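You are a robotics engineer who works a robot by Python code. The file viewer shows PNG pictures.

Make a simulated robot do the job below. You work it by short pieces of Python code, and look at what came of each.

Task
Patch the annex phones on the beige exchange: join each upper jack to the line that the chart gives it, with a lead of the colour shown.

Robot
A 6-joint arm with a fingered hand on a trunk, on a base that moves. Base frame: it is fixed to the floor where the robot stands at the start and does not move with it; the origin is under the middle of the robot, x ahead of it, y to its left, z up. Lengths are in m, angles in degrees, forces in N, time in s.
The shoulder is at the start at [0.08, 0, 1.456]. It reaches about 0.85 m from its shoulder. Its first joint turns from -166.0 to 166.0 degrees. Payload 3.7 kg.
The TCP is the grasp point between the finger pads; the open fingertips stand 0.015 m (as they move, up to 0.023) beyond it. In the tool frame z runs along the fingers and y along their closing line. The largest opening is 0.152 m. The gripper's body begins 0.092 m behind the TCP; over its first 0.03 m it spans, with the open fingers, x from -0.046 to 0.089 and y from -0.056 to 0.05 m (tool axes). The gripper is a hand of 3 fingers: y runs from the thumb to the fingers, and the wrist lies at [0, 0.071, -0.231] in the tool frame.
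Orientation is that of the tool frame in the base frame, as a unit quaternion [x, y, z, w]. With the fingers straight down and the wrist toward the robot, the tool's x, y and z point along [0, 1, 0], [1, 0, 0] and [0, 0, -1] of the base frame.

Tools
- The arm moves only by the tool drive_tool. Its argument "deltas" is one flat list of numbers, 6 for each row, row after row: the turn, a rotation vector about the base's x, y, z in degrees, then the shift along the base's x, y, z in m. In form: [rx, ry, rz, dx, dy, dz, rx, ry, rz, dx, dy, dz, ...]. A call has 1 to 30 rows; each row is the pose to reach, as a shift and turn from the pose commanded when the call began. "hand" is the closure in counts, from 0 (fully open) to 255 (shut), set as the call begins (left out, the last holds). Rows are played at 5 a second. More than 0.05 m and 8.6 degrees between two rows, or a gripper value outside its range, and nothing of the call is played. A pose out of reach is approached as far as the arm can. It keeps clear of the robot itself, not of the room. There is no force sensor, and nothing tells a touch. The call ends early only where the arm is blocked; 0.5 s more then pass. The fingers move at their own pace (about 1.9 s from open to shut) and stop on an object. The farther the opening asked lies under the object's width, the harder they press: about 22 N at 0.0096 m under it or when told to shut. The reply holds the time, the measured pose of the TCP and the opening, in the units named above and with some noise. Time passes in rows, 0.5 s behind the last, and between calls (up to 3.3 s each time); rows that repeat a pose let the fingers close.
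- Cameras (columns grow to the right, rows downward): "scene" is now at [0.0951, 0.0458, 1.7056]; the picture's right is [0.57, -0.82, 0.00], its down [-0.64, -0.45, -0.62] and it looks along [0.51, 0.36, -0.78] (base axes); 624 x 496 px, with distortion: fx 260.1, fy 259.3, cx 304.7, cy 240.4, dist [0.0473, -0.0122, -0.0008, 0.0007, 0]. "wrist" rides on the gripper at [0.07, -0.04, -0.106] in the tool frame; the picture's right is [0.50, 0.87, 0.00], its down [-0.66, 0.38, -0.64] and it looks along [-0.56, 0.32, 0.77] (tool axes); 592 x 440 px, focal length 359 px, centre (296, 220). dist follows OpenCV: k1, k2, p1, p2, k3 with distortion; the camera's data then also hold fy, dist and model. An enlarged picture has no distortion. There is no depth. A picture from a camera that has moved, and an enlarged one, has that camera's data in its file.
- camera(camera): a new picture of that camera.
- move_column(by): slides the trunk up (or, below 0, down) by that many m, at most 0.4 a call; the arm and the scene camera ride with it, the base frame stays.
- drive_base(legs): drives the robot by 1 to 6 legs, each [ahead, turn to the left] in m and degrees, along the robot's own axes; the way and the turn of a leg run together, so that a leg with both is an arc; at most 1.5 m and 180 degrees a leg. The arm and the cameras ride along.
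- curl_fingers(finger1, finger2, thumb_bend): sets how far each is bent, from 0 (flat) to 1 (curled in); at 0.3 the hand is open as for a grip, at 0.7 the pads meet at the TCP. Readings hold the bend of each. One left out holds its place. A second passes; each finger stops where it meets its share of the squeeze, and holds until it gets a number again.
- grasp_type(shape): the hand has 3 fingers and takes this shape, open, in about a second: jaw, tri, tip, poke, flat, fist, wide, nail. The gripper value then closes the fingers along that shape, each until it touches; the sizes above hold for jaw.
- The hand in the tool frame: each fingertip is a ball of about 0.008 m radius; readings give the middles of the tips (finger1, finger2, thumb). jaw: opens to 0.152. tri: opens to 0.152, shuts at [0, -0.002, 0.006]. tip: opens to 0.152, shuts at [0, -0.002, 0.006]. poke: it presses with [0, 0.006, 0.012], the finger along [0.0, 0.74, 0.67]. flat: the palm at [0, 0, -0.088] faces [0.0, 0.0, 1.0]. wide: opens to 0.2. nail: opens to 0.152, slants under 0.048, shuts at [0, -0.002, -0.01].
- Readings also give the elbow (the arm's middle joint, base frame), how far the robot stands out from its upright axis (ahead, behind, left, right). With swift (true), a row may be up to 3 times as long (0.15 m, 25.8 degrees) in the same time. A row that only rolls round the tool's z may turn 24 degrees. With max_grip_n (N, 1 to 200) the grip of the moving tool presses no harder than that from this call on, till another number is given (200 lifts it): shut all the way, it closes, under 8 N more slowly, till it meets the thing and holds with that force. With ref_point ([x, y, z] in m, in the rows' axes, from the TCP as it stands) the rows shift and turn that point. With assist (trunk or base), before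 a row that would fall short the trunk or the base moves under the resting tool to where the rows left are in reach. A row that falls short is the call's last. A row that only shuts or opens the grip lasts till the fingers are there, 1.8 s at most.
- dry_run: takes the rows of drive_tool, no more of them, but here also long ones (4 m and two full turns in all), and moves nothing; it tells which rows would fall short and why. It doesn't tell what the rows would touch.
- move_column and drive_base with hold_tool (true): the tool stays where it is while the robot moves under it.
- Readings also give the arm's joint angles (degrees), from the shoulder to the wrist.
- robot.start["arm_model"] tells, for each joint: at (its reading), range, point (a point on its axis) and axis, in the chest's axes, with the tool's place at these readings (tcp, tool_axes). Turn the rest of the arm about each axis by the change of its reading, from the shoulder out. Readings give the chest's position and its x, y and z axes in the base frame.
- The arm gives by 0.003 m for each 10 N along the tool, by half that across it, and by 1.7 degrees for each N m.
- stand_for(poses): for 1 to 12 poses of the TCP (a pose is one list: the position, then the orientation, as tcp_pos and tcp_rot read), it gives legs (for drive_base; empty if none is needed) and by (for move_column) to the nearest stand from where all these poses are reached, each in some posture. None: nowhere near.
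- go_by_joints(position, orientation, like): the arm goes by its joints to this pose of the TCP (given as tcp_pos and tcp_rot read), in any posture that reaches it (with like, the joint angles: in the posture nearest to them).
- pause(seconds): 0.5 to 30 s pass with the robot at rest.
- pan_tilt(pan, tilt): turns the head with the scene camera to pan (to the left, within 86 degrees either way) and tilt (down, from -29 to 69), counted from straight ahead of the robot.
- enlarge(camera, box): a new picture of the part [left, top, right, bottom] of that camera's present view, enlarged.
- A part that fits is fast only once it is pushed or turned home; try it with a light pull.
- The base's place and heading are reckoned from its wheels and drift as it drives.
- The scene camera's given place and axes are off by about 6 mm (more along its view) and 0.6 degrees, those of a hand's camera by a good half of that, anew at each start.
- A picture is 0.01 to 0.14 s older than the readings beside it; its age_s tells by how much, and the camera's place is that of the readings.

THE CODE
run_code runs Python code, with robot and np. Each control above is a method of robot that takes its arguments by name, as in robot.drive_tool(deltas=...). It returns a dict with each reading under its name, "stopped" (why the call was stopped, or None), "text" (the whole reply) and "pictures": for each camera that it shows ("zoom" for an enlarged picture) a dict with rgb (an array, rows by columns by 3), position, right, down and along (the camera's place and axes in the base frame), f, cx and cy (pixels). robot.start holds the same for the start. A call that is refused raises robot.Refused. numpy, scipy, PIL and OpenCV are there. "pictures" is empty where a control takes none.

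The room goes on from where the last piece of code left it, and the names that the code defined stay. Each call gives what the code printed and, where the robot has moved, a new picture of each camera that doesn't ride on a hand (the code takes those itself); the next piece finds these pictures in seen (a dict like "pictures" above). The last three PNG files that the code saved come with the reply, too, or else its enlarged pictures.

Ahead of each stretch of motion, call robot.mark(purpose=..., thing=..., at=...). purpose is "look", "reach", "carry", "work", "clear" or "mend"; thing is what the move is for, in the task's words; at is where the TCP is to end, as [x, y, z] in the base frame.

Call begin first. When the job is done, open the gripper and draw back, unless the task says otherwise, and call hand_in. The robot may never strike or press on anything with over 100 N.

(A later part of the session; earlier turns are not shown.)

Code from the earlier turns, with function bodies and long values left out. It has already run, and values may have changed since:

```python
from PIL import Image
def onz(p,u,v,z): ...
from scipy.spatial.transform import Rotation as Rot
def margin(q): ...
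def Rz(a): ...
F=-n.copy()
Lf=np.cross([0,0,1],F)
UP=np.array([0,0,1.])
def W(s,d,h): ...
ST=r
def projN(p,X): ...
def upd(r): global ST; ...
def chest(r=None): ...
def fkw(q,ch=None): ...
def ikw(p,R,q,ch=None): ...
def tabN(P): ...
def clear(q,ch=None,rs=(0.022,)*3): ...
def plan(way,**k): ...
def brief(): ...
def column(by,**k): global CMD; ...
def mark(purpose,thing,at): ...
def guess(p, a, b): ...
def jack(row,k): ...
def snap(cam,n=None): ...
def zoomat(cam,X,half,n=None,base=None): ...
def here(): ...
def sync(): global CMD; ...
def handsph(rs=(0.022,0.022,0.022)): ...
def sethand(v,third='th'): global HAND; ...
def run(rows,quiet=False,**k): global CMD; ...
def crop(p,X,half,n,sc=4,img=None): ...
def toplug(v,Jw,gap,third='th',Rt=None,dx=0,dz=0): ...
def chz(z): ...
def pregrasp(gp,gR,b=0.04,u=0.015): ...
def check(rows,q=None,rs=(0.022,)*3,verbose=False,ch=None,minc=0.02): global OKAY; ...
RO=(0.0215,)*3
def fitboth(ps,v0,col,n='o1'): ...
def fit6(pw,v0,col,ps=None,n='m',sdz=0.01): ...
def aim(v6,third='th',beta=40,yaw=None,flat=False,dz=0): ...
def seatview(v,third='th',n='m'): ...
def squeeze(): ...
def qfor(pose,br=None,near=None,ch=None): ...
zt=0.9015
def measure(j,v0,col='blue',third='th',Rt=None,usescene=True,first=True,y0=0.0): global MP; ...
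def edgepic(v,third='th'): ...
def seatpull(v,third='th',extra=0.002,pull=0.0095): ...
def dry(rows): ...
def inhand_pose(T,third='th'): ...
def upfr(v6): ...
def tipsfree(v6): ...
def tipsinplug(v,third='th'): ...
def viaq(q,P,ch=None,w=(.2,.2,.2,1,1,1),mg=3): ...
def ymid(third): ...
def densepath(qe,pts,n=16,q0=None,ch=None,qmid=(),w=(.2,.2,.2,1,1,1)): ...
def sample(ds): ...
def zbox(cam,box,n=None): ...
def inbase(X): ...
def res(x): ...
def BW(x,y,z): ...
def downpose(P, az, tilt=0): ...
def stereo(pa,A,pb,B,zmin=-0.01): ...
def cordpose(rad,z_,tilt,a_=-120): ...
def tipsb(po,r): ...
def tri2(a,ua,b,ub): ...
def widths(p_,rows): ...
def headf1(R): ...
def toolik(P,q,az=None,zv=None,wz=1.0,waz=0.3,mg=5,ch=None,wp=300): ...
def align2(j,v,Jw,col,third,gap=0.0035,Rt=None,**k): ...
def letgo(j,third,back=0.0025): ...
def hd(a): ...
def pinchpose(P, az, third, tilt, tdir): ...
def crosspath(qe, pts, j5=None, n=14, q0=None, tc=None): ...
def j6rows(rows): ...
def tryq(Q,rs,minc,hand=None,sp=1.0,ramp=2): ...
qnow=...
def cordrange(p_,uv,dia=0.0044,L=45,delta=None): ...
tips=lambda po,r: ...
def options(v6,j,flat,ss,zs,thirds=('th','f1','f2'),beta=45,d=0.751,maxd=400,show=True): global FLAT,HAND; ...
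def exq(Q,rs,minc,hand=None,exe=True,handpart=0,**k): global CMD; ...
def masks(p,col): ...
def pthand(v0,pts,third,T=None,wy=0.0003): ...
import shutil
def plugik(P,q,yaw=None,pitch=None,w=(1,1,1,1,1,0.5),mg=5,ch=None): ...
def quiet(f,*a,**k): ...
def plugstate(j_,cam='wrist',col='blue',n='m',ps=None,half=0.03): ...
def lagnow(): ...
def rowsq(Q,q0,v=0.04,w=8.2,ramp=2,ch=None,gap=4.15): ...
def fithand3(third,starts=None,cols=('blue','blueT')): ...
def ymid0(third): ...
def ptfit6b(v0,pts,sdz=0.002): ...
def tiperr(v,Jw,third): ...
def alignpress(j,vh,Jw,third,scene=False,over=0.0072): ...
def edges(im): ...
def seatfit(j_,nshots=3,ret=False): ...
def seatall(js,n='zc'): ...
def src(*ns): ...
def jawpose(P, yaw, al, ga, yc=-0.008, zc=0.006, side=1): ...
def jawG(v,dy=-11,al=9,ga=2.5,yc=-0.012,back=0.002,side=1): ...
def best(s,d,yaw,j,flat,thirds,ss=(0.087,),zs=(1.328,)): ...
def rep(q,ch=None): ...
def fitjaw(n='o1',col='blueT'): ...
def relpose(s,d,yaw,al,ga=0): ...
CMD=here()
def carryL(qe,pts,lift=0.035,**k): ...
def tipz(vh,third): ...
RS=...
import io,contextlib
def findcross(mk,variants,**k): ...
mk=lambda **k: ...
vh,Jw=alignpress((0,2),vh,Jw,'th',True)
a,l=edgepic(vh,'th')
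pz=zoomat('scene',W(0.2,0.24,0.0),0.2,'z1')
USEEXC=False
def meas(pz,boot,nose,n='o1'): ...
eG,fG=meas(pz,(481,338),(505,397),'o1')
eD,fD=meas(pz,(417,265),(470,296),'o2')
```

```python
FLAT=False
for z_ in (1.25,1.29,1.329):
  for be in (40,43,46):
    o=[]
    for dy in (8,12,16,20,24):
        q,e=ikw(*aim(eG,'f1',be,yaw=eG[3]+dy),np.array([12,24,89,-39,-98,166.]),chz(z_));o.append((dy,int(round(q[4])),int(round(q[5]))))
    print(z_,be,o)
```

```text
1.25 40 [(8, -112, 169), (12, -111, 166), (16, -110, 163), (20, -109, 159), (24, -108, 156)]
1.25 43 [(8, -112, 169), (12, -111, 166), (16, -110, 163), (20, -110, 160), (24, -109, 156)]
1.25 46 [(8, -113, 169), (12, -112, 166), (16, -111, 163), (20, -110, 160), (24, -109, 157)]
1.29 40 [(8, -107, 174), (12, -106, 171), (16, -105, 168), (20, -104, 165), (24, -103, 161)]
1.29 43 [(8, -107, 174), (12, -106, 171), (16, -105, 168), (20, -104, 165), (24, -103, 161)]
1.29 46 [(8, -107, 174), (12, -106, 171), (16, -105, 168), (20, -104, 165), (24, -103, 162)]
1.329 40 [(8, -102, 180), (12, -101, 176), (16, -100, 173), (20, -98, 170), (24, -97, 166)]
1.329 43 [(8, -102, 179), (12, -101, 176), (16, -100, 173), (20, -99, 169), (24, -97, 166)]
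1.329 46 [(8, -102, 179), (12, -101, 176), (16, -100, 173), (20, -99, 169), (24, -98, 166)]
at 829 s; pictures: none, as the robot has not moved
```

```python
for z_ in (1.25,1.265):
    ch=chz(z_);print(z_)
    g=aim(eG,'f1',43,yaw=eG[3]+10);q=qfor(g,-1,near=np.array([12,24,89,-39,-98,166.]),ch=ch);print('G2',q.round(0),clear(q,ch,RO))
    pr=pregrasp(*g);q2,e=ikw(*pr,q,ch);print('pre',q2.round(0))
    g=aim(eD,'f1',43);q,e=ikw(*g,q,ch);print('D2',q.round(0),clear(q,ch,RO));q2,e=ikw(*pregrasp(*g),q,ch);print('pre',q2.round(0))
    vv=np.array([0,ymid('f1'),0.001,1,0,0])
    for j in ((1,4),(1,3)):
        for gap in (0.012,-0.021):
            q,e=ikw(*toplug(vv,jack(*j),gap,'f1'),np.array([-16,36,69,-54,-89,34.]),ch);print(j,gap,q.round(0),{k:v[0] for k,v in clear(q,ch,RS).items()})
print(clear(qnow(),chz(1.25),RO))
```

```text
1.25
G2 [  13.   35.   89.  -44. -112.  167.] {'table': (-0.0, 'tip'), 'exch': (0.186, 'wrist'), 'chart': (0.171, 'cam'), 'plugs': (0.151, 'wrist')}
pre [  11.   42.   85.  -46. -115.  166.]
D2 [   4.   33.   92.  -37. -102.  153.] {'table': (-0.0, 'tip'), 'exch': (0.164, 'palm'), 'chart': (0.238, 'tip'), 'plugs': (0.127, 'cam')}
pre [   1.   39.   91.  -39. -107.  152.]
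(1, 4) 0.012 [-18.  40.  79. -55. -98.  22.] {'table': 0.06, 'exch': 0.024, 'chart': 0.429, 'plugs': 0.033}
(1, 4) -0.021 [-17.  46.  68. -54. -93.  27.] {'table': 0.06, 'exch': -0.009, 'chart': 0.438, 'plugs': 0.018}
(1, 3) 0.012 [ -23.   43.   74.  -57. -100.   27.] {'table': 0.06, 'exch': 0.024, 'chart': 0.473, 'plugs': 0.054}
(1, 3) -0.021 [-22.  49.  62. -56. -95.  32.] {'table': 0.06, 'exch': -0.009, 'chart': 0.481, 'plugs': 0.039}
1.265
G2 [  13.   34.   87.  -44. -110.  169.] {'table': (-0.0, 'tip'), 'exch': (0.186, 'wrist'), 'chart': (0.171, 'cam'), 'plugs': (0.151, 'wrist')}
pre [  11.   41.   84.  -45. -114.  168.]
D2 [   4.   32.   91.  -37. -100.  154.] {'table': (-0.0, 'tip'), 'exch': (0.164, 'palm'), 'chart': (0.238, 'tip'), 'plugs': (0.127, 'cam')}
pre [   1.   38.   90.  -39. -105.  153.]
(1, 4) 0.012 [-18.  39.  78. -55. -96.  24.] {'table': 0.06, 'exch': 0.024, 'chart': 0.429, 'plugs': 0.033}
(1, 4) -0.021 [-17.  45.  66. -54. -92.  29.] {'table': 0.06, 'exch': -0.009, 'chart': 0.438, 'plugs': 0.018}
(1, 3) 0.012 [-23.  42.  73. -57. -98.  29.] {'table': 0.06, 'exch': 0.024, 'chart': 0.473, 'plugs': 0.054}
(1, 3) -0.021 [-22.  48.  60. -56. -94.  34.] {'table': 0.06, 'exch': -0.009, 'chart': 0.481, 'plugs': 0.039}
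{'table': (-0.071, 'fing'), 'exch': (0.005, 'fing'), 'chart': (0.522, 'elbow'), 'plugs': (0.025, 'fing')}
at 829 s; pictures: none, as the robot has not moved
```

```python
ZL=1.26;ch=chz(ZL);DY=11.5
g=aim(eG,'f1',43,yaw=eG[3]+DY);qg=qfor(g,-1,near=np.array([12,24,89,-39,-98,166.]),ch=ch);pr=pregrasp(*g,b=0.03,u=0.012);qp,e=ikw(*pr,qg,ch);print(qg.round(0),qp.round(0))
sync();q0=ikw(*CMD,qnow())[0];zb=CMD[1][:,2]
qa=ikw(CMD[0]-zb*0.015,CMD[1],q0)[0];qb=ikw(CMD[0]-zb*0.04+UP*0.004,CMD[1],qa)[0];RS=tuple(np.hypot(*x[:2]) for x in ST['fingertips'])
mk=lambda **k:[qa,qb]+crosspath(qp,[(0.02,0.12,0.14),(0.11,0.22,0.20),(0.23,0.29,0.19)],q0=qb,n=18,**k)
def findcross(mk,variants,nmax=3,minc=0.004,**k):
    q0=ikw(*CMD,qnow())[0];good=[]
    for var in variants:
        try:
            Q=mk(**var);rows,qr=rowsq(Q,q0,**k)
        except Exception as ex: print(var,'ex',ex);continue
        n=len(rows)
        while n>30 or max(np.degrees(Rot.from_matrix(R@CMD[1].T).magnitude()) for _,R in rows[:n])>172: n-=1
        with contextlib.redirect_stdout(io.StringIO()): check(rows,rs=RS,minc=minc);o1=OKAY;ok=dry(rows[:n])
        print(var,len(rows),n,o1,ok)
        if ok and o1: good.append((var,Q,rows,qr))
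    return good
good=findcross(mk,[dict(j5=j,tc=t) for t in (None,0.25) for j in (40,50,60,70,80,90)],v=0.04)
```

```text
[  12.   33.   89.  -44. -110.  168.] [  11.   39.   86.  -45. -113.  166.]
sync [ 0.9  1.4 -0. ] [ 0.11 -0.18 -0.18]
{'j5': 40, 'tc': None} 29 29 True True
{'j5': 50, 'tc': None} 29 29 True True
{'j5': 60, 'tc': None} 30 30 True True
{'j5': 70, 'tc': None} 29 29 True True
{'j5': 80, 'tc': None} 30 30 True True
{'j5': 90, 'tc': None} 30 30 True True
{'j5': 40, 'tc': 0.25} 28 28 True True
{'j5': 50, 'tc': 0.25} 29 29 True True
{'j5': 60, 'tc': 0.25} 29 29 True True
{'j5': 70, 'tc': 0.25} 30 30 True True
{'j5': 80, 'tc': 0.25} 30 30 True True
{'j5': 90, 'tc': 0.25} 31 30 True True
at 829 s; pictures: scene
```

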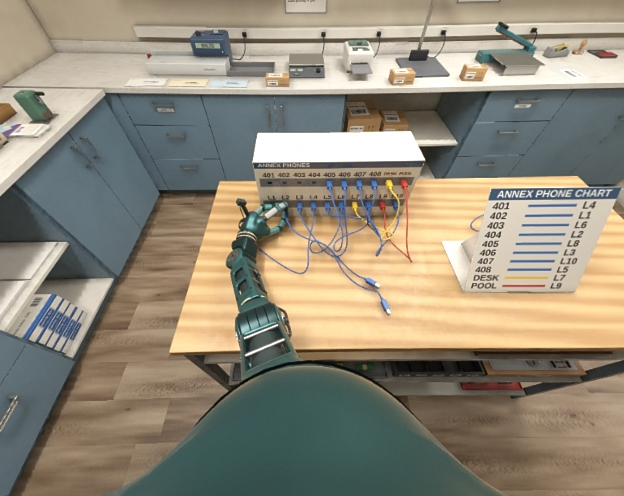

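```python
var,Q,rows,qr=good[7];print(var)
for q in qr[::2]:
    p_,R_,ps=fkw(q);S_=np.array([tabN(p_+R_@np.array(x[0]))-np.array([0,0,x[1]]) for x in handsph(RS)])
    m=(S_[:,0]>0.04)&(S_[:,1]<0.24)
    print(q.round(0),tabN(p_).round(3),'wr',tabN(ps[4]).round(2),'elb',tabN(ps[2]).round(2),'low over cords',S_[m][np.argmin(S_[m][:,2])].round(3) if m.any() else None,{k:v[0] for k,v in clear(q,None,RS).items() if v[0]<0.05})
```

```text
{'j5': 50, 'tc': 0.25}
[-24.  34.  43.  65.  28.  29.] [0.027 0.027 0.064] wr [-0.08  0.24  0.07] elb [0.01 0.47 0.16] low over cords None {'table': 0.008, 'exch': 0.004, 'plugs': 0.001}
[-27.  25.  59.  69.  27.  25.] [0.006 0.058 0.08 ] wr [-0.09  0.28  0.07] elb [0.02 0.51 0.13] low over cords None {'table': 0.021, 'exch': 0.037, 'plugs': 0.02}
[-23.  14.  79.  52.  14.  46.] [0.011 0.089 0.112] wr [-0.04  0.32  0.08] elb [0.05 0.57 0.1 ] low over cords None {'table': 0.041, 'plugs': 0.046}
[-17.   4.  99.  50.  -4.  50.] [0.023 0.125 0.144] wr [0.01 0.36 0.12] elb [0.08 0.62 0.09] low over cords [0.04  0.135 0.154] {}
[ -9.  -5. 119.  49. -20.  55.] [0.064 0.178 0.183] wr [0.06 0.42 0.16] elb [0.09 0.67 0.08] low over cords [0.066 0.221 0.12 ] {}
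[  2. -11. 135.  41. -37.  67.] [0.12  0.227 0.2  ] wr [0.11 0.47 0.2 ] elb [0.09 0.7  0.09] low over cords [0.128 0.235 0.163] {}
[ 10. -10. 144.  28. -55.  84.] [0.181 0.259 0.19 ] wr [0.13 0.49 0.24] elb [0.09 0.7  0.09] low over cords None {}
[ 11.  -3. 144.  13. -68. 100.] [0.231 0.264 0.177] wr [0.14 0.47 0.27] elb [0.1  0.66 0.08] low over cords None {}
[  9.   4. 144.  -1. -80. 116.] [0.257 0.281 0.171] wr [0.14 0.45 0.29] elb [0.11 0.62 0.09] low over cords None {}
[  7.   9. 143. -12. -89. 129.] [0.272 0.301 0.168] wr [0.13 0.44 0.31] elb [0.11 0.59 0.1 ] low over cords None {}
[  7.  15. 138. -21. -96. 140.] [0.284 0.312 0.159] wr [0.13 0.41 0.32] elb [0.11 0.55 0.11] low over cords None {}
[   7.   22.  128.  -29. -102.  149.] [0.294 0.315 0.146] wr [0.15 0.36 0.33] elb [0.12 0.52 0.12] low over cords None {}
[   8.   29.  114.  -37. -107.  157.] [0.302 0.314 0.134] wr [0.16 0.3  0.33] elb [0.13 0.48 0.14] low over cords [0.239 0.235 0.212] {}
[  10.   35.   96.  -43. -112.  164.] [0.308 0.316 0.125] wr [0.18 0.24 0.32] elb [0.14 0.45 0.17] low over cords [0.26  0.234 0.162] {}
[  11.   39.   86.  -45. -113.  166.] [0.311 0.318 0.122] wr [0.2  0.21 0.31] elb [0.15 0.44 0.18] low over cords [0.271 0.228 0.15 ] {}
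at 829 s; pictures: none, as the robot has not moved
```

```python
mk=lambda **k:[qa,qb]+crosspath(qp,[(0.02,0.105,0.15),(0.125,0.155,0.23),(0.245,0.23,0.215)],q0=qb,n=18,**k)
good=findcross(mk,[dict(j5=j,tc=0.25) for j in (40,50,60)],v=0.04);assert len(good)==3
var,Q,rows,qr=good[1];print(max(q[2] for q in qr),min(margin(q) for q in qr));assert len(rows)<=30
mark('reach','plug for 404',g[0]);run(rows,quiet=True);sync()
print(clear(qnow(),chz(ZL),RO));column(ZL-chest()[0][2]);CMD=here()
pw=zoomat('wrist',eG[:3],0.04,'z0');v=fit6(pw,eG,'blueT',n='o1',sdz=0.0005);print(tabN(v[:3])-tabN(eG[:3]))
```

```text
{'j5': 40, 'tc': 0.25} 28 28 True True
{'j5': 50, 'tc': 0.25} 29 29 True True
{'j5': 60, 'tc': 0.25} 29 29 True True
141.35032041939178 1.80727237894682
sync [-1.2  0.9  0.8] [-0.13  0.32 -0.29]
{'table': (0.033, 'tip'), 'exch': (0.166, 'wrist'), 'chart': (0.18, 'cam'), 'plugs': (0.139, 'flange')}
t 837.0 stop None tcp(s,d,h) [311.1 318.3  53.8] err(s,d,h) [ 1.4 -1.   2.5] rot err [-0.01 -0.21  0.01] q [  10.7   39.2   86.1  -45.3 -113.5  166.3] chest z 1.2575 w 0.0143 r [19.6 19.2 13.6] bend [0.64, 0.64, 0.67]
centre [320.1 344.2   7.2] yaw -168.2 pitch 2.3 roll 1.5 rms 0.325
lowest body, nose mm -1.0 0.3
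[-0.0007 -0.0006 -0.0003]
at 837 s; pictures: scene, z0.png, o1.png
```

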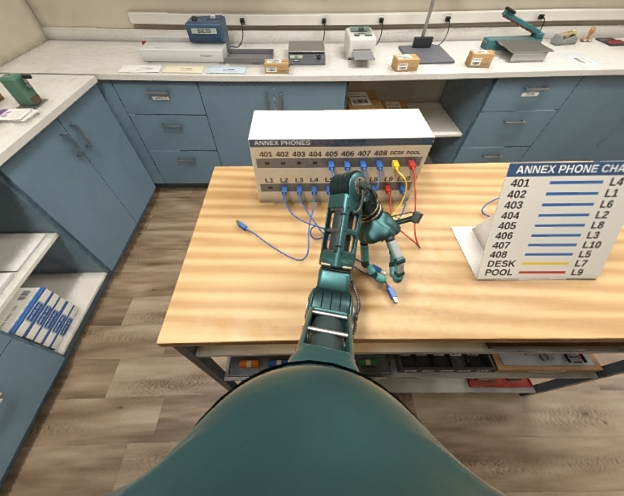

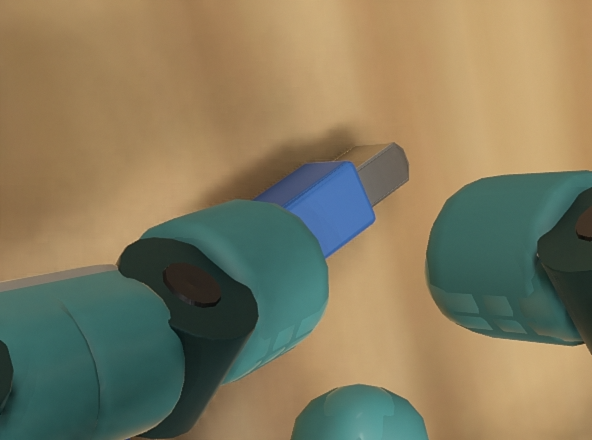

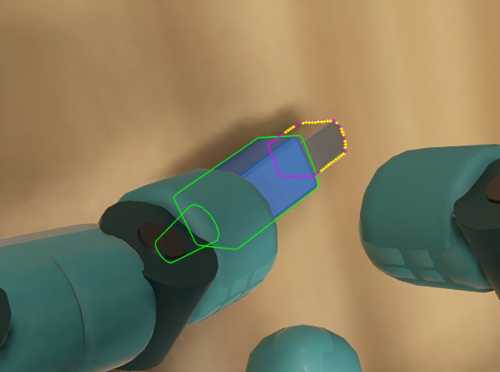

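```python
TH='f1';v6=np.r_[v[:2],zt+0.0075,(v[3]+eG[3])/2,0,0]
gp,gR=aim(v6,'f1',43,yaw=v6[3]+DY);rows=plan([(gp,gR)],v=0.012,ramp=1.5);check(rows,rs=RO,minc=-0.003);assert OKAY and dry(rows)
run(rows,hand=210);pw=zoomat('wrist',v6[:3],0.032);v=fit6(pw,v6,'blueT',sdz=0.002);tipsfree(v);print(lagnow())
```

```text
OK [] rows 5 ikerr 0.0000 margin 2 (0, 4) maxstep 2 q_end [  12.   34.   89.  -44. -111.  168.] {'table': (-0.0, 'tip', 4)}
t 838.3 stop None tcp(s,d,h) [318.2 340.3  21.7] err(s,d,h) [-0.8  2.5  1.1] rot err [-0.13  0.11 -0.12] q [  12.3   33.6   89.2  -44.  -110.8  167.2] chest z 1.2575 w 0.0264 r [21.9 21.2 22.7] bend [0.63, 0.63, 0.63]
centre [321.4 344.    7.9] yaw -168.4 pitch 1.8 roll 0.5 rms 0.229
lowest body, nose mm -0.1 1.3
tips [[0.8, 3.3, 25.0], [-15.4, -19.3, 0.2], [-24.4, 17.7, -0.3]] h [np.float64(32.5), np.float64(8.0), np.float64(8.1)]
[ 0.7  2.8 -0.1]
at 838 s; pictures: scene, m.png
```

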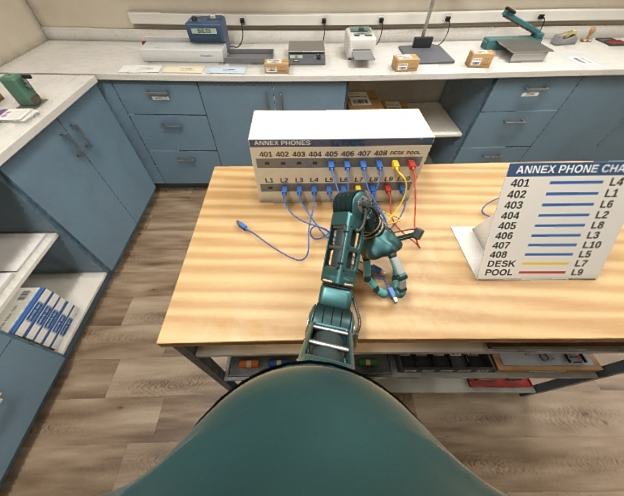

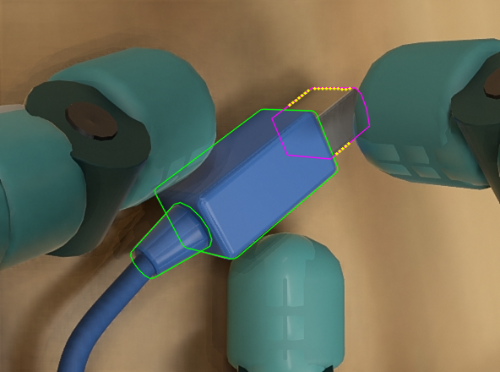

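```python
def settle2(v6,third,xt=-0.023,down=0.0045):
    T=here();R_,t_=upfr(v6);tp=np.array([R_.T@(T[0]+T[1]@x-t_) for x in np.array(ST['fingertips'])]);idx=[i for i,k in enumerate(('f1','f2','th')) if k!=third]
    m=tp[idx].mean(0);hmin=min((T[0]+T[1]@np.array(ST['fingertips'][i]))[2]-zt for i in idx)
    d=np.array([xt-m[0],-m[1],-down-np.clip(hmin-0.008,-0.001,0.002)]);print('settle',(d*1000).round(1));dw=Rz(v6[3])@d
    if abs(d[1])>0.002: run([(CMD[0]+dw*np.array([1,1,0]),CMD[1])],quiet=True);dw=dw*np.array([0,0,1])
    run([(CMD[0]+dw*np.array([1,1,0.6]),CMD[1]),(CMD[0]+dw,CMD[1])],quiet=True,hand=223);tipsfree(v6);squeeze()
v[4]=0;settle2(v,'f1',xt=-0.022)
y0=ymid0('f1');vh=fithand3('f1',[np.array([0,y0,0.002,0,0,0]),np.array([0,y0,0.002,-6,0,0]),np.array([0,y0,0.002,0,0,6]),np.array([0,y0,0.002,0,0,-6])]);print(lagnow())
```

```text
settle [-2.1  0.8 -4.5]
tips [[-15.8, 0.1, 13.8], [-20.3, -13.6, 0.5], [-25.9, 10.6, -0.7]] h [np.float64(21.6), np.float64(8.3), np.float64(7.3)]
t 841.1 stop None tcp(s,d,h) [317.8 337.1  17.9] err(s,d,h) [-1.5  1.5  1.8] rot err [-0.04  0.17 -0.17] q [  12.1   33.9   87.7  -43.9 -110.1  168.1] chest z 1.2575 w 0.0199 r [ 3.9 13.3 13.7] bend [0.74, 0.69, 0.65]
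[[0.0036, 0.0015, -0.0018], [-0.0112, 0.0071, 0.0039], [0.0003, -0.0137, 0.0039]]
in hand [ 1.4 -0.3  0.9] [-3.8 -3.7  0.2] rms 0.20
tips in plug frame [[-20.0, 1.1, 16.2], [-22.1, -11.4, 5.1], [-23.9, 12.3, 4.7]]
[-1.4  2.   2.4]
at 841 s; pictures: scene, o1.png
```

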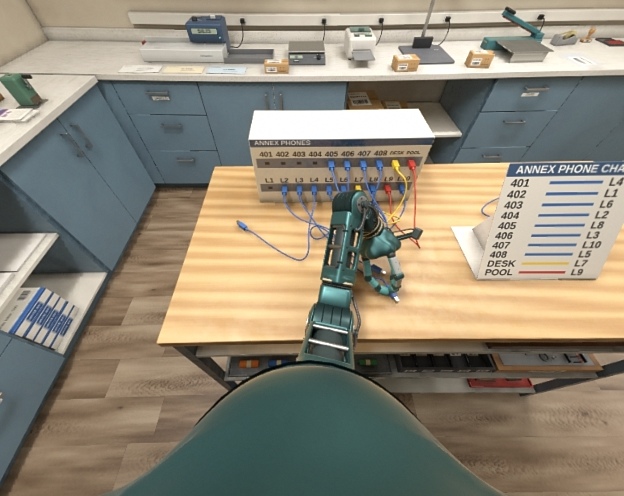

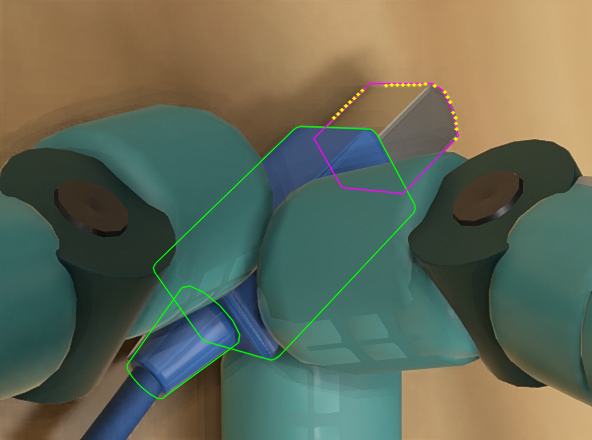

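```python
T=here();R_,t_=inhand_pose(T,'f1')(vh);print('tips h',[round((T[0]+T[1]@np.array(x))[2]-zt,4) for x in ST['fingertips']],'plug front/rear h',round(t_[2]-zt,4),round((t_-R_[:,0]*0.0273)[2]-zt,4))
sethand(vh,'f1');RS=tuple(np.hypot(*x[:2]) for x in ST['fingertips']);pre=toplug(vh,jack(1,4),0.01,'f1');qe,e=ikw(*pre,np.array([-18,39,78,-55,-96,24.]));print(qe.round(0))
def carryU(qe,pts,lift=0.035,**k):
    q0=ikw(*CMD,qnow())[0];w=(.05,.05,.05,1,3,1);qa=viaq(q0,CMD[0]+UP*0.012,w=w);qb=viaq(qa,CMD[0]+UP*lift,w=w)
    pe,Re,_=fkw(qe);qn=ikw(pe-F*0.025+Lf*0.005+UP*0.003,Re,qe)[0]
    return [qa,qb]+densepath(qn,pts,q0=qb,**k)+[qe]
Q=carryU(qe,[(0.27,0.29,0.13),(0.18,0.19,0.19)]);qr=exq(Q,RS,0.01,exe=False,v=0.035)
for q in qr[::2]: rep(q)
```

```text
tips h [np.float64(0.0227), np.float64(0.0114), np.float64(0.0111)] plug front/rear h 0.0068 0.0063
[ -19.   45.   71.  -57. -102.   26.]
OK [] rows 27 ikerr 0.0000 margin 4 (0, 5) maxstep 9 q_end [ -19.   45.   71.  -57. -102.   26.] {'table': (0.002, 'tip', 0), 'exch': (0.027, 'fing', 26), 'plugs': (0.033, 'tip', 26)}
parts [27]
[  12   33   90  -44 -110  168] tcp [0.319 0.336 0.02 ] hang [ 0.3   0.28 -0.45] tilt 45 yaw -160 pitch 1 elb [0.15 0.46 0.09] wr [0.2  0.23 0.21] {'table': 0.002}
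[  12   31  106  -44 -110  168] tcp [0.319 0.335 0.053] hang [ 0.3   0.28 -0.41] tilt 36 yaw -159 pitch 12 elb [0.14 0.48 0.08] wr [0.19 0.28 0.25] {'table': 0.034}
[   7   31  108  -45 -110  154] tcp [0.309 0.327 0.077] hang [ 0.28  0.28 -0.39] tilt 44 yaw -145 pitch 3 elb [0.13 0.47 0.08] wr [0.16 0.28 0.26] {'table': 0.037}
[   2   31  109  -47 -110  140] tcp [0.295 0.314 0.099] hang [ 0.25  0.28 -0.38] tilt 53 yaw -132 pitch -6 elb [0.11 0.47 0.08] wr [0.12 0.28 0.26] {'table': 0.036}
[  -3   31  110  -48 -109  127] tcp [0.279 0.299 0.12 ] hang [ 0.23  0.27 -0.36] tilt 61 yaw -118 pitch -15 elb [0.09 0.47 0.08] wr [0.09 0.28 0.26] {'table': 0.035}
[  -8   30  111  -50 -109  114] tcp [0.261 0.28  0.139] hang [ 0.21  0.27 -0.35] tilt 69 yaw -104 pitch -23 elb [0.07 0.47 0.08] wr [0.05 0.28 0.26] {'table': 0.035}
[ -13   31  111  -51 -109  100] tcp [0.236 0.255 0.161] hang [ 0.19  0.26 -0.33] tilt 76 yaw -88 pitch -30 elb [0.06 0.47 0.08] wr [0.02 0.29 0.26] {'table': 0.036}
[ -17   32  109  -53 -108   87] tcp [0.209 0.226 0.18 ] hang [ 0.17  0.25 -0.32] tilt 83 yaw -70 pitch -35 elb [0.04 0.47 0.08] wr [-0.01  0.29  0.26] {'table': 0.039}
[ -19   33  105  -54 -108   74] tcp [0.185 0.196 0.189] hang [ 0.16  0.23 -0.3 ] tilt 89 yaw -51 pitch -36 elb [0.03 0.47 0.09] wr [-0.03  0.28  0.26] {'table': 0.042}
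[ -21   34  101  -55 -107   61] tcp [0.166 0.167 0.189] hang [ 0.15  0.21 -0.3 ] tilt 92 yaw -33 pitch -32 elb [0.02 0.47 0.09] wr [-0.04  0.27  0.25] {'table': 0.045}
[ -21   35   95  -56 -107   49] tcp [0.149 0.137 0.184] hang [ 0.14  0.19 -0.3 ] tilt 94 yaw -19 pitch -25 elb [0.02 0.46 0.1 ] wr [-0.05  0.25  0.24] {}
[ -21   37   89  -57 -106   36] tcp [0.134 0.105 0.173] hang [ 0.14  0.16 -0.3 ] tilt 92 yaw -8 pitch -14 elb [0.02 0.45 0.11] wr [-0.06  0.23  0.23] {}
[ -21   40   81  -58 -106   23] tcp [0.121 0.075 0.158] hang [ 0.13  0.13 -0.3 ] tilt 88 yaw -0 pitch -2 elb [0.01 0.44 0.12] wr [-0.06  0.21  0.23] {'plugs': 0.049}
[ -19   45   71  -57 -102   26] tcp [0.125 0.045 0.152] hang [ 0.14  0.1  -0.31] tilt 88 yaw 0 pitch 0 elb [0.02 0.42 0.14] wr [-0.06  0.18  0.22] {'exch': 0.027, 'plugs': 0.033}
at 841 s; pictures: none, as the robot has not moved
```

```python
def pinch3(third,top=0.70,pin=0.75):
    k=dict(finger1=pin,finger2=pin,thumb_bend=pin);k[{'th':'thumb_bend','f1':'finger1','f2':'finger2'}[third]]=top
    upd(robot.curl_fingers(**k));brief();T=here();print(ST['fingertips'],'tips h',[round(float((T[0]+T[1]@np.array(x))[2]-zt)*1000,1) for x in ST['fingertips']],lagnow())
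mark('mend','plug for 404',CMD[0]);pinch3('f1',0.66,0.648);pinch3('f1',0.70,0.75)
vh=fithand3('f1',[np.array([0,y0,0.002,0,0,0]),np.array([0,y0,0.004,-3,0,0])]);T=here();R_,t_=inhand_pose(T,'f1')(vh);print('plug front/rear h',round(t_[2]-zt,4),round((t_-R_[:,0]*0.0273)[2]-zt,4))
```

```text
t 842.4 stop None tcp(s,d,h) [318.9 335.5  19.6] err(s,d,h) [-0.5 -0.1  3.5] rot err [-0.37  0.09 -0.03] q [  12.1   33.9   87.9  -44.2 -110.1  168.1] chest z 1.2581 w 0.0182 r [18.7 20.4 20.4] bend [0.66, 0.64, 0.63]
[[0.0161, 0.0095, 0.0043], [-0.0175, 0.0105, 0.0038], [0.0003, -0.0204, 0.0055]] tips h [30.2, 9.5, 8.5] [-0.6  1.1  3.3]
t 843.6 stop None tcp(s,d,h) [319.1 336.   19.1] err(s,d,h) [-0.2  0.4  3. ] rot err [-0.14  0.25  0.02] q [  12.1   34.1   87.6  -44.  -110.1  168.1] chest z 1.2582 w 0.0044 r [ 9.5 16.9 12.7] bend [0.69, 0.66, 0.69]
[[0.008, 0.0051, 0.0081], [-0.0147, 0.0083, 0.0056], [0.0005, -0.0127, 0.0076]] tips h [19.6, 8.0, 8.7] [-1.2  0.8  2. ]
in hand [ 5.  -1.7  0.5] [-17.2  -5.5  -1.1] rms 0.26
tips in plug frame [[-10.3, 2.7, 10.3], [-25.4, -12.8, 2.3], [-24.6, 13.1, 2.6]]
plug front/rear h 0.0122 0.0054
at 844 s; pictures: scene, o1.png
```

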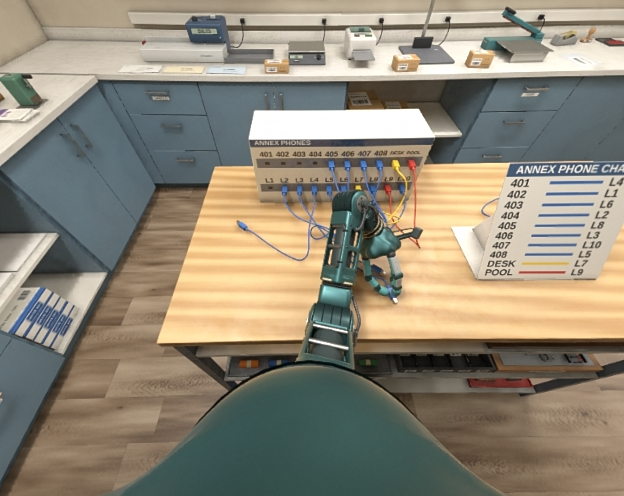

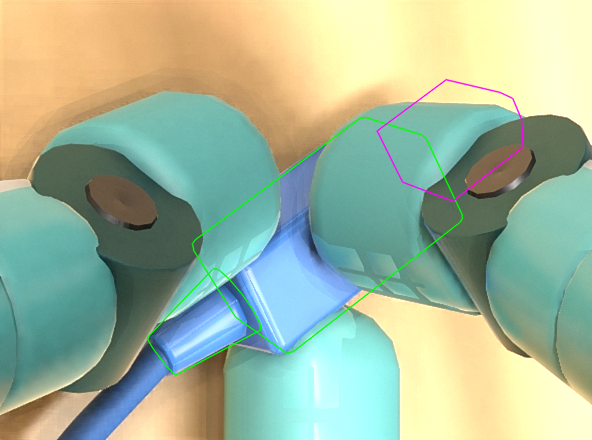

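```python
run([CMD]*3,hand=255,quiet=True);brief();T=here();print(ST['fingertips'],'tips h',[round(float((T[0]+T[1]@np.array(x))[2]-zt)*1000,1) for x in ST['fingertips']],lagnow())
vh=fithand3('f1',[np.array([0,y0,0.002,0,0,0]),np.array([0.002,y0,0.004,-3,0,0])]);R_,t_=inhand_pose(T,'f1')(vh);print('plug front/rear h',round(t_[2]-zt,4),round((t_-R_[:,0]*0.0273)[2]-zt,4))
```

```text
t 844.6 stop None tcp(s,d,h) [319.5 337.9  21.9] err(s,d,h) [0.2 2.3 5.8] rot err [-0.49  0.46 -0.11] q [  12.1   34.2   87.4  -44.3 -110.3  167.8] chest z 1.2585 w 0.004 r [ 6.  15.1 11.4] bend [0.71, 0.66, 0.69]
[[0.0054, 0.0026, 0.0064], [-0.0129, 0.0078, 0.0063], [-0.0001, -0.0114, 0.0069]] tips h [20.3, 10.5, 11.3] [-1.8  1.4  4. ]
in hand [ 0.8 -1.7  0.5] [-8.2 -7.3 -0.5] rms 0.22
tips in plug frame [[-11.4, 3.5, 11.7], [-19.5, -11.3, 2.8], [-20.9, 11.8, 3.5]]
plug front/rear h 0.0098 0.007
at 845 s; pictures: scene, o1.png
```

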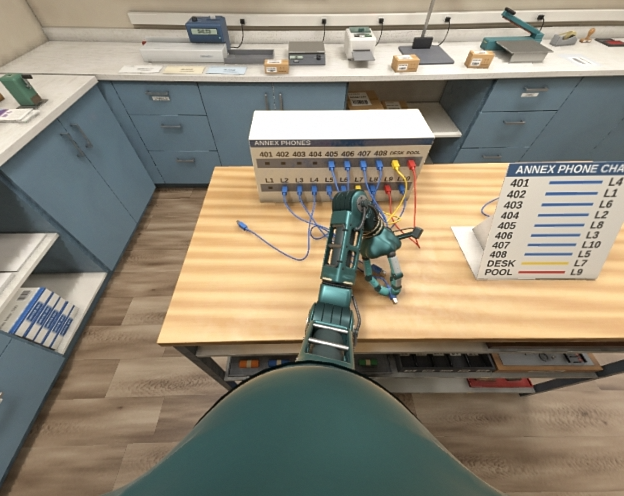

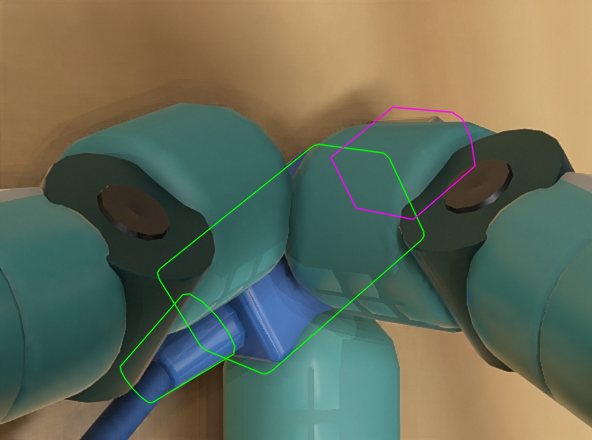

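```python
run([(CMD[0]+UP*0.002,CMD[1]),(CMD[0]+UP*0.004,CMD[1])],hand=211,quiet=True);brief();print(lagnow())
v0=v.copy();v0[3]+=10;v0[4:]=0;v0[2]=zt+0.0075
pw=zoomat('wrist',v0[:3],0.032);v=fit6(pw,v0,'blueT',sdz=0.002);tipsfree(v)
```

```text
t 845.5 stop None tcp(s,d,h) [319.  336.7  20.1] err(s,d,h) [-0.4  1.1 -0. ] rot err [-0.    0.21 -0.02] q [  12.3   34.    87.9  -43.9 -110.3  167.8] chest z 1.259 w 0.0122 r [ 9.6 19.6 15. ] bend [0.7, 0.64, 0.67]
[-0.5  1.7  0.4]
centre [317.9 346.5   6.6] yaw -168.4 pitch -0.7 roll 3.1 rms 0.194
lowest body, nose mm -1.4 0.8
tips [[-11.8, 4.0, 16.0], [-21.0, -15.4, 2.3], [-26.2, 14.1, 3.3]] h [np.float64(22.8), np.float64(8.0), np.float64(10.4)]
at 846 s; pictures: scene, m.png
```

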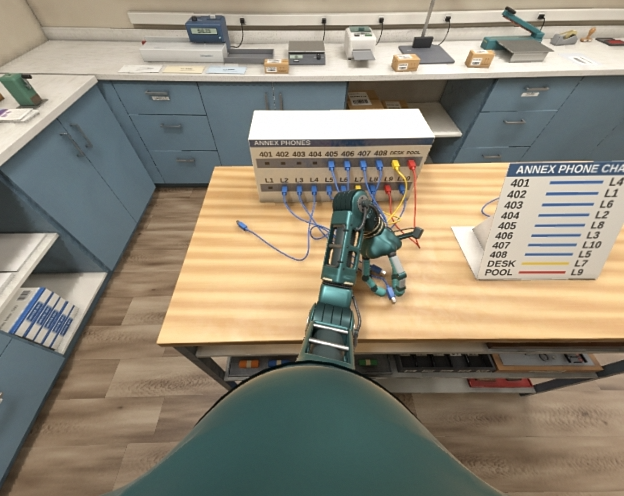

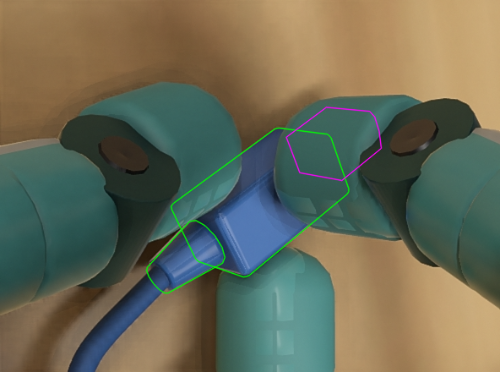

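```python
r=upd(robot.pause(seconds=0.5));brief();print(ST['fingertips'])
pw=zoomat('wrist',v0[:3],0.032);v=fit6(pw,v,'blueT',sdz=0.002);tipsfree(v);print(lagnow())
```

```text
t 846.2 stop None tcp(s,d,h) [318.8 336.2  20.4] err(s,d,h) [-0.6  0.6  0.3] rot err [ 0.    0.17 -0.08] q [  12.2   34.1   88.   -43.9 -110.3  167.8] chest z 1.259 w 0.0269 r [17.5 20.9 19.5] bend [0.66, 0.64, 0.63]
[[0.0149, 0.0091, 0.0053], [-0.0179, 0.0107, 0.0053], [-0.0002, -0.0195, 0.0046]]
centre [316.8 344.6   8.7] yaw -172.6 pitch 0.3 roll 0.5 rms 0.181
lowest body, nose mm 1.1 2.8
tips [[-5.8, 6.5, 21.3], [-18.9, -15.9, 1.2], [-28.9, 17.6, 1.5]] h [np.float64(30.1), np.float64(9.8), np.float64(10.5)]
[-1.1  1.4  0.7]
at 846 s; pictures: scene, m.png
```

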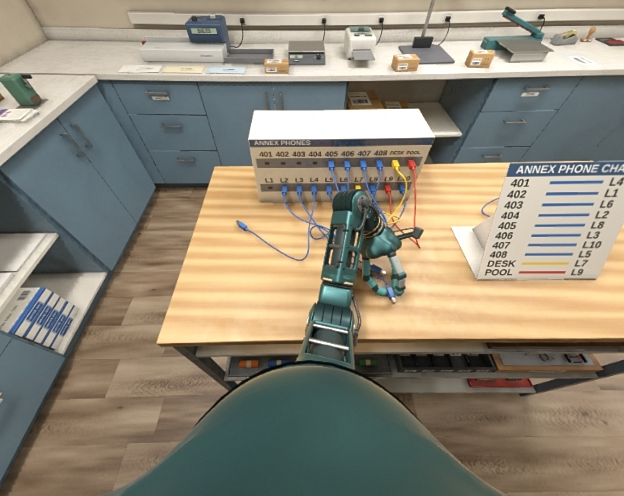

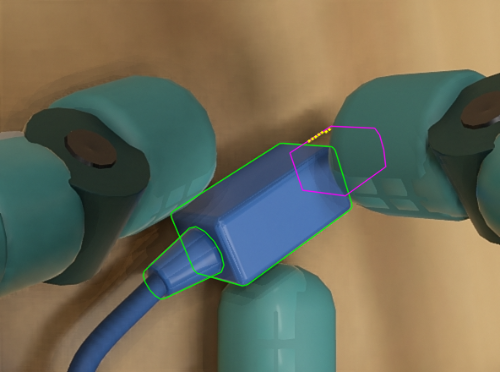

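```python
v[4]=0;mark('reach','plug for 404',CMD[0]);settle2(v,'f1',xt=-0.0218,down=0.0035)
T=here();print('tips h',[round(float((T[0]+T[1]@np.array(x))[2]-zt)*1000,1) for x in ST['fingertips']],lagnow())
vh=fithand3('f1',[np.array([0,y0,0.002,0,0,0]),np.array([0.001,y0,0.002,-4,-3,0])]);shutil.copy('o1.png','o2.png');R_,t_=inhand_pose(T,'f1')(vh);print('plug front/rear h',round(t_[2]-zt,4),round((t_-R_[:,0]*0.0273)[2]-zt,4))
tz=tipz(vh,'f1')[1:]
def tojack(j,third,qn,pts,scene=True):
    global vh,Jw,RS,USEEXC,pre,qe
    sethand(vh,third);RS=tuple(np.hypot(*x[:2]) for x in ST['fingertips']);pre=toplug(vh,jack(*j),0.01,third);qe,e=ikw(*pre,np.array(qn,float));print(qe.round(0))
    mark('carry','plug to jack '+('40%d'%j[1] if j[0] else 'L%d'%j[1]),pre[0]);exq(carryU(qe,pts),RS,0.01,v=0.035)
    USEEXC=True;v1=fithand3(third,[vh,vh+np.array([0,0,-0.001,2,0,0])],('blue',));shutil.copy('o1.png','o3.png');vh,Jw,T=measure(j,v1,'blue',third,usescene=scene,first=False)
if tz[:,2].max()<4.9 and tz[:,0].max()<-17 and tz[:,0].min()>-25.5 and ST['fingertips'][0][2]<0.003:
    tojack((1,4),'f1',[-18,39,78,-55,-96,24],[(0.27,0.29,0.13),(0.18,0.19,0.19)])
```

```text
settle [ 2.1 -0.8 -5.3]
tips [[-12.1, 4.7, 13.5], [-17.8, -9.5, 0.2], [-24.0, 14.0, -0.2]] h [np.float64(22.3), np.float64(8.8), np.float64(8.7)]
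t 849.0 stop None tcp(s,d,h) [318.4 338.   16.3] err(s,d,h) [-0.4  0.2  1.5] rot err [-0.2   0.34  0.02] q [  12.2   33.7   87.8  -44.  -110.   168.1] chest z 1.2579 w 0.0205 r [ 3.5 14.1 13. ] bend [0.73, 0.68, 0.65]
[[0.0032, 0.0015, -0.0013], [-0.0122, 0.007, 0.0035], [0.0, -0.013, 0.003]]
tips h [20.3, 9.3, 10.0] [-0.1  1.1  2. ]
in hand [ 0.2 -0.5  2.8] [-8.5  0.1 -0.5] rms 0.22
tips in plug frame [[-17.6, 0.6, 13.4], [-22.3, -11.7, 2.7], [-22.2, 11.7, 3.7]]
plug front/rear h 0.0087 0.006
[ -20.   47.   64.  -57. -101.   35.]
OK [] rows 26 ikerr 0.0000 margin 4 (0, 5) maxstep 9 q_end [ -20.   47.   64.  -57. -101.   35.] {'table': (0.0, 'tip', 0), 'exch': (0.023, 'fing', 25), 'plugs': (0.031, 'tip', 25)}
parts [26]
t 854.7 stop None tcp(s,d,h) [127.4  43.4 152.1] err(s,d,h) [-0.1  0.8  0.3] rot err [-0.19  0.05  0.14] q [ -19.5   47.2   64.5  -57.3 -101.    34.3] chest z 1.2576 w 0.0211 r [ 4.2 14.1 13. ] bend [0.73, 0.69, 0.65]
sync [-0.2 -0.9 -0.6] [-0.15  0.12  0.22]
in hand [-0.2 -2.2 -0.8] [ 0.4 -0.2 -2.7] rms 0.34
tips in plug frame [[-18.2, 1.4, 17.6], [-22.3, -10.1, 5.8], [-22.4, 13.3, 7.6]]
grid [((1, 3), 0.5, [-3.0, -1.3]), ((1, 4), 0.5, [-3.8, -1.0])] offset(right,nearer,up) [-1.6 -1.6  0.3]
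inhand [-1.1 -1.3  0.9] [ 2.7 -1.1 -0.8] rms 0.26 nE [18, 3]
tip-jack (right,gap,up) [ 9.8 12.7  0. ] rot(F,up,left) [ -0.5 -10.9  -0.9]
at 855 s; pictures: scene, o1.png, o3.png, m.png
```

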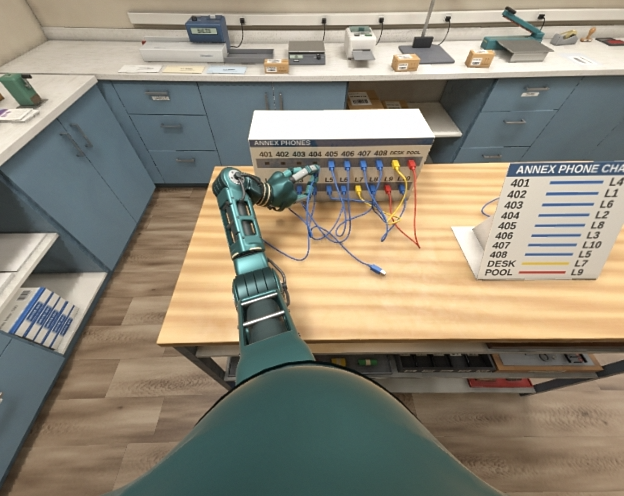

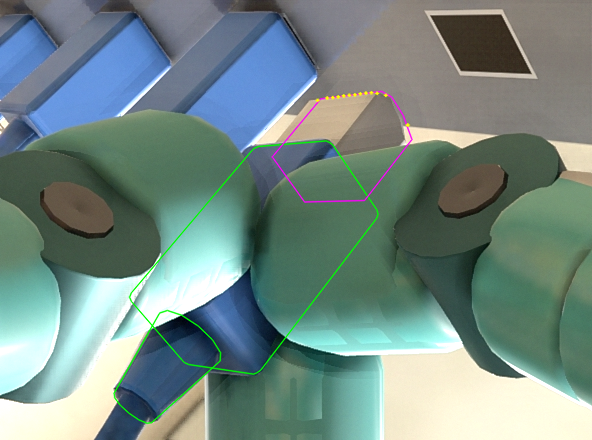

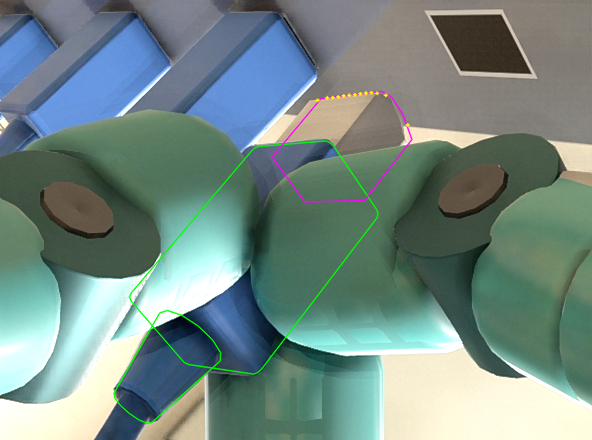

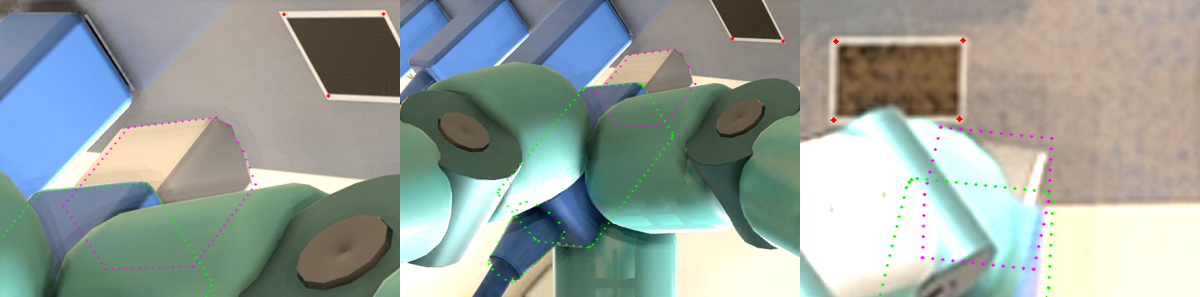

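```python
tipsinplug(vh,'f1');vh,Jw=alignpress((1,4),vh,Jw,'f1',True);print(lagnow())
```

```text
tips in plug frame [[-17.9, 1.0, 16.0], [-21.3, -10.9, 4.4], [-21.8, 12.5, 5.5]]
OK [] rows 5 ikerr 0.0000 margin 15 (0, 4) maxstep 4 q_end [-18.  41.  77. -53. -96.  21.] {'table': (0.063, 'cam', 0), 'exch': (0.019, 'tip', 4), 'plugs': (0.031, 'tip', 0)}
sync [ 1.1  2.  -0.7] [ 0.17 -0.01 -0.34]
grid [((1, 3), 0.5, [-0.6, 1.0]), ((1, 4), 0.28, [-0.5, 1.2])] offset(right,nearer,up) [-0.6  0.1  1.1]
inhand [-1.3 -0.9  1.4] [ 2.7 -2.1  0.3] rms 0.25 nE [15, 0]
tip-jack (right,gap,up) [-0.2  4.  -1.3] rot(F,up,left) [ 1.3 -0.3 -1.1]
tips in plug frame [[-17.7, 1.0, 15.5], [-20.9, -11.3, 4.1], [-21.8, 12.1, 4.8]]
OK [] rows 9 ikerr 0.0000 margin 18 (0, 4) maxstep 2 q_end [-17.  46.  69. -53. -94.  23.] {'table': (0.064, 'cam', 0), 'exch': (-0.003, 'tip', 8), 'plugs': (0.024, 'cam', 8)}
t 858.8 stop None tcp(s,d,h) [124.1  21.8 154. ] err(s,d,h) [-1.1  9.   1.6] rot err [-0.14  0.   -0.25] q [-17.4  44.8  70.2 -53.8 -94.6  22.9] chest z 1.2575 w 0.0223 r [ 3.7 14.1 13. ] bend [0.74, 0.69, 0.65]
body front (if unslipped) depth 1.3 lag [-3.   8.3  0.5] tips [[0.003, 0.0022, -0.0003], [-0.0122, 0.007, 0.0035], [0.0, -0.013, 0.003]]
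[-3.   8.3  0.5]
at 859 s; pictures: scene, o1.png, m.png
```

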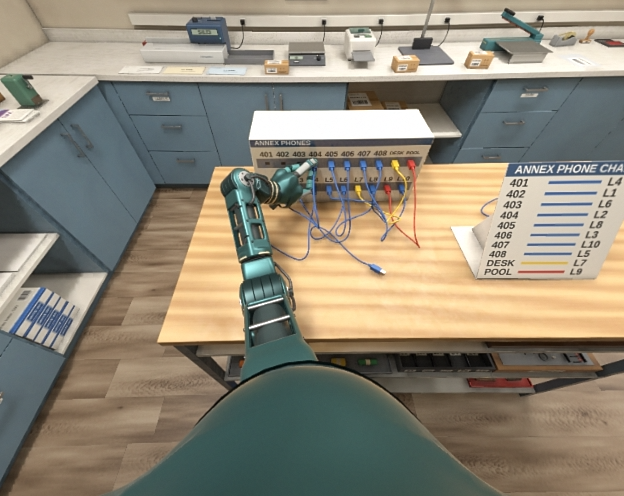

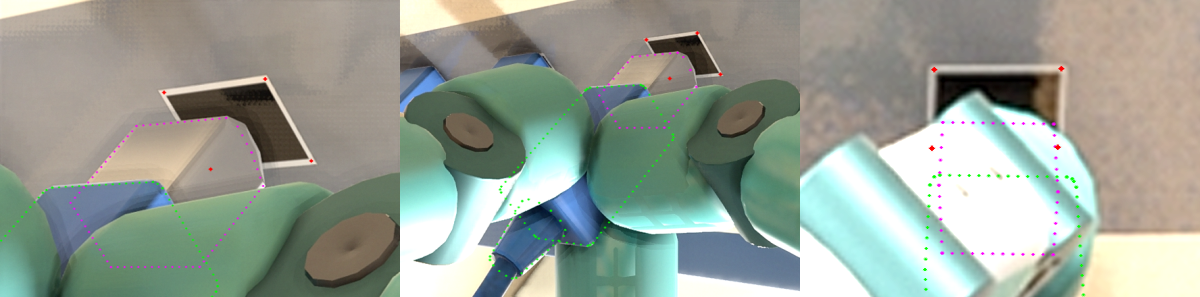

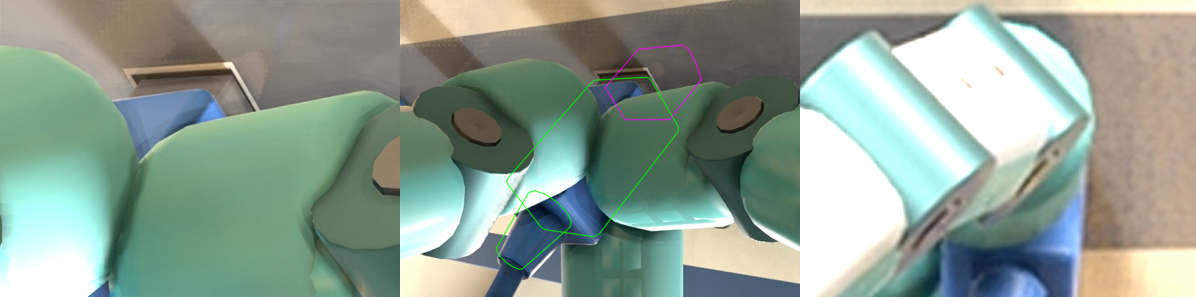

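```python
T=here();print(lagnow());zoomat('scene',jack(1,4)+Lf*0.015-F*0.01,0.04,'z0');snap('wrist','z1');zoomat('wrist',jack(1,4)+Lf*0.012,0.028,'z2')
print([ (tabN(T[0]+T[1]@np.array(x))*1000).round(1) for x in ST['fingertips']])
```

```text
[-3.   8.3  0.5]
[array([119. ,  19.1, 153.2]), array([129.8,  22.1, 165.2]), array([129.3,  23.1, 141.8])]
at 859 s; pictures: z0.png, z1.png, z2.png
```

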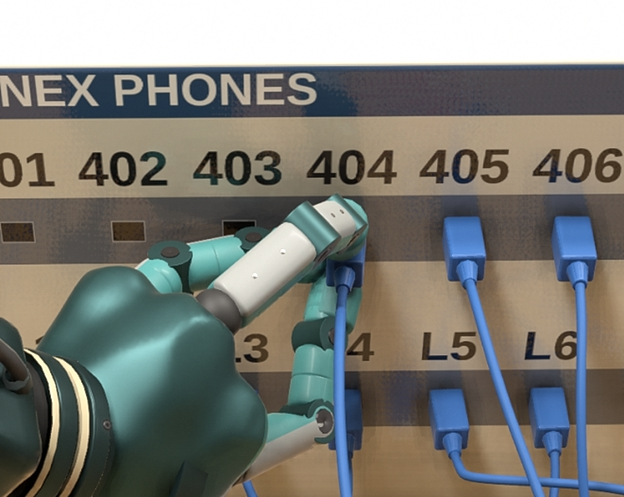

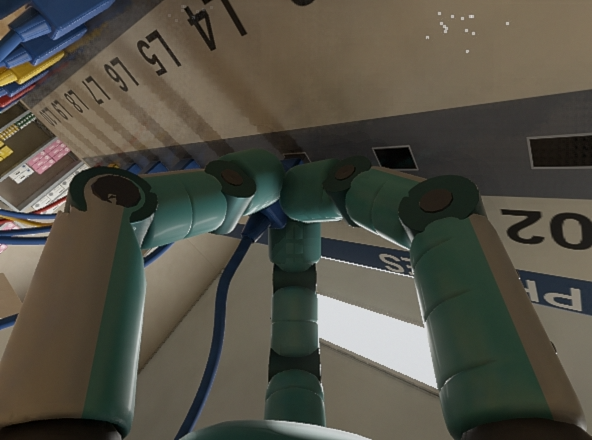

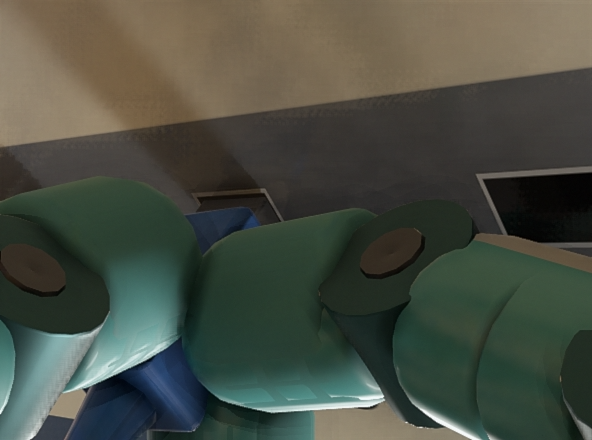

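```python
ps_=zoomat('scene',jack(1,4)+Lf*0.015-F*0.01,0.04);pw=snap('wrist')
print(tabN(onz(ps_,251,235,zt+0.153+0.008)),tabN(onz(ps_,171,250,zt+0.153+0.009)),tabN(onz(pw,343,174,zt+0.153-0.008)),tabN(onz(pw,435,201,zt+0.153-0.009)))
crop(ps_,W(0.095,0.012,0.158),0.025,'z0',sc=6)
```

```text
[0.0967 0.0163 0.161 ] [0.0646 0.0274 0.162 ] [0.0979 0.0156 0.145 ] [0.0632 0.0263 0.144 ]
at 859 s; pictures: z0.png
```

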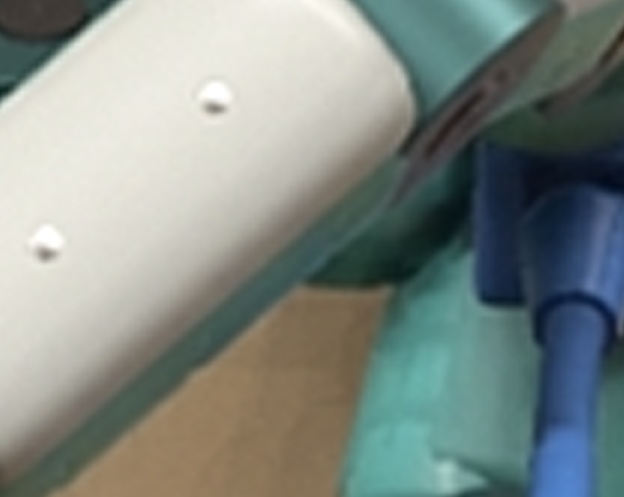

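```python
mark('work','plug into jack 404',here()[0]+F*0.003-Lf*0.003)
run([(CMD[0]-Lf*0.0018-F*0.001,CMD[1]),(CMD[0]-Lf*0.0035,CMD[1])]);seatview(vh,'f1');T=here();print(lagnow(),[ (tabN(T[0]+T[1]@np.array(x))*1000).round(1) for x in ST['fingertips']])
zoomat('scene',jack(1,4)-Lf*0.03-F*0.01,0.04,'z0');
```

```text
t 859.7 stop None tcp(s,d,h) [123.4  20.7 153.4] err(s,d,h) [-5.3  7.9  1. ] rot err [-0.22  0.12  0.08] q [-17.2  44.7  70.4 -53.6 -94.4  22.5] chest z 1.258 w 0.0223 r [ 3.7 14.1 13. ] bend [0.74, 0.69, 0.65]
body front (if unslipped) depth 0.2 lag [-5.9  7.3  1.3] tips [[0.003, 0.0022, -0.0003], [-0.0122, 0.007, 0.0035], [0.0, -0.013, 0.003]]
[-5.3  4.7  1.1] [array([120.3,  15.5, 153.7]), array([131.1,  18.5, 165.7]), array([130.5,  19.5, 142.3])]
at 860 s; pictures: scene, m.png, z0.png
```

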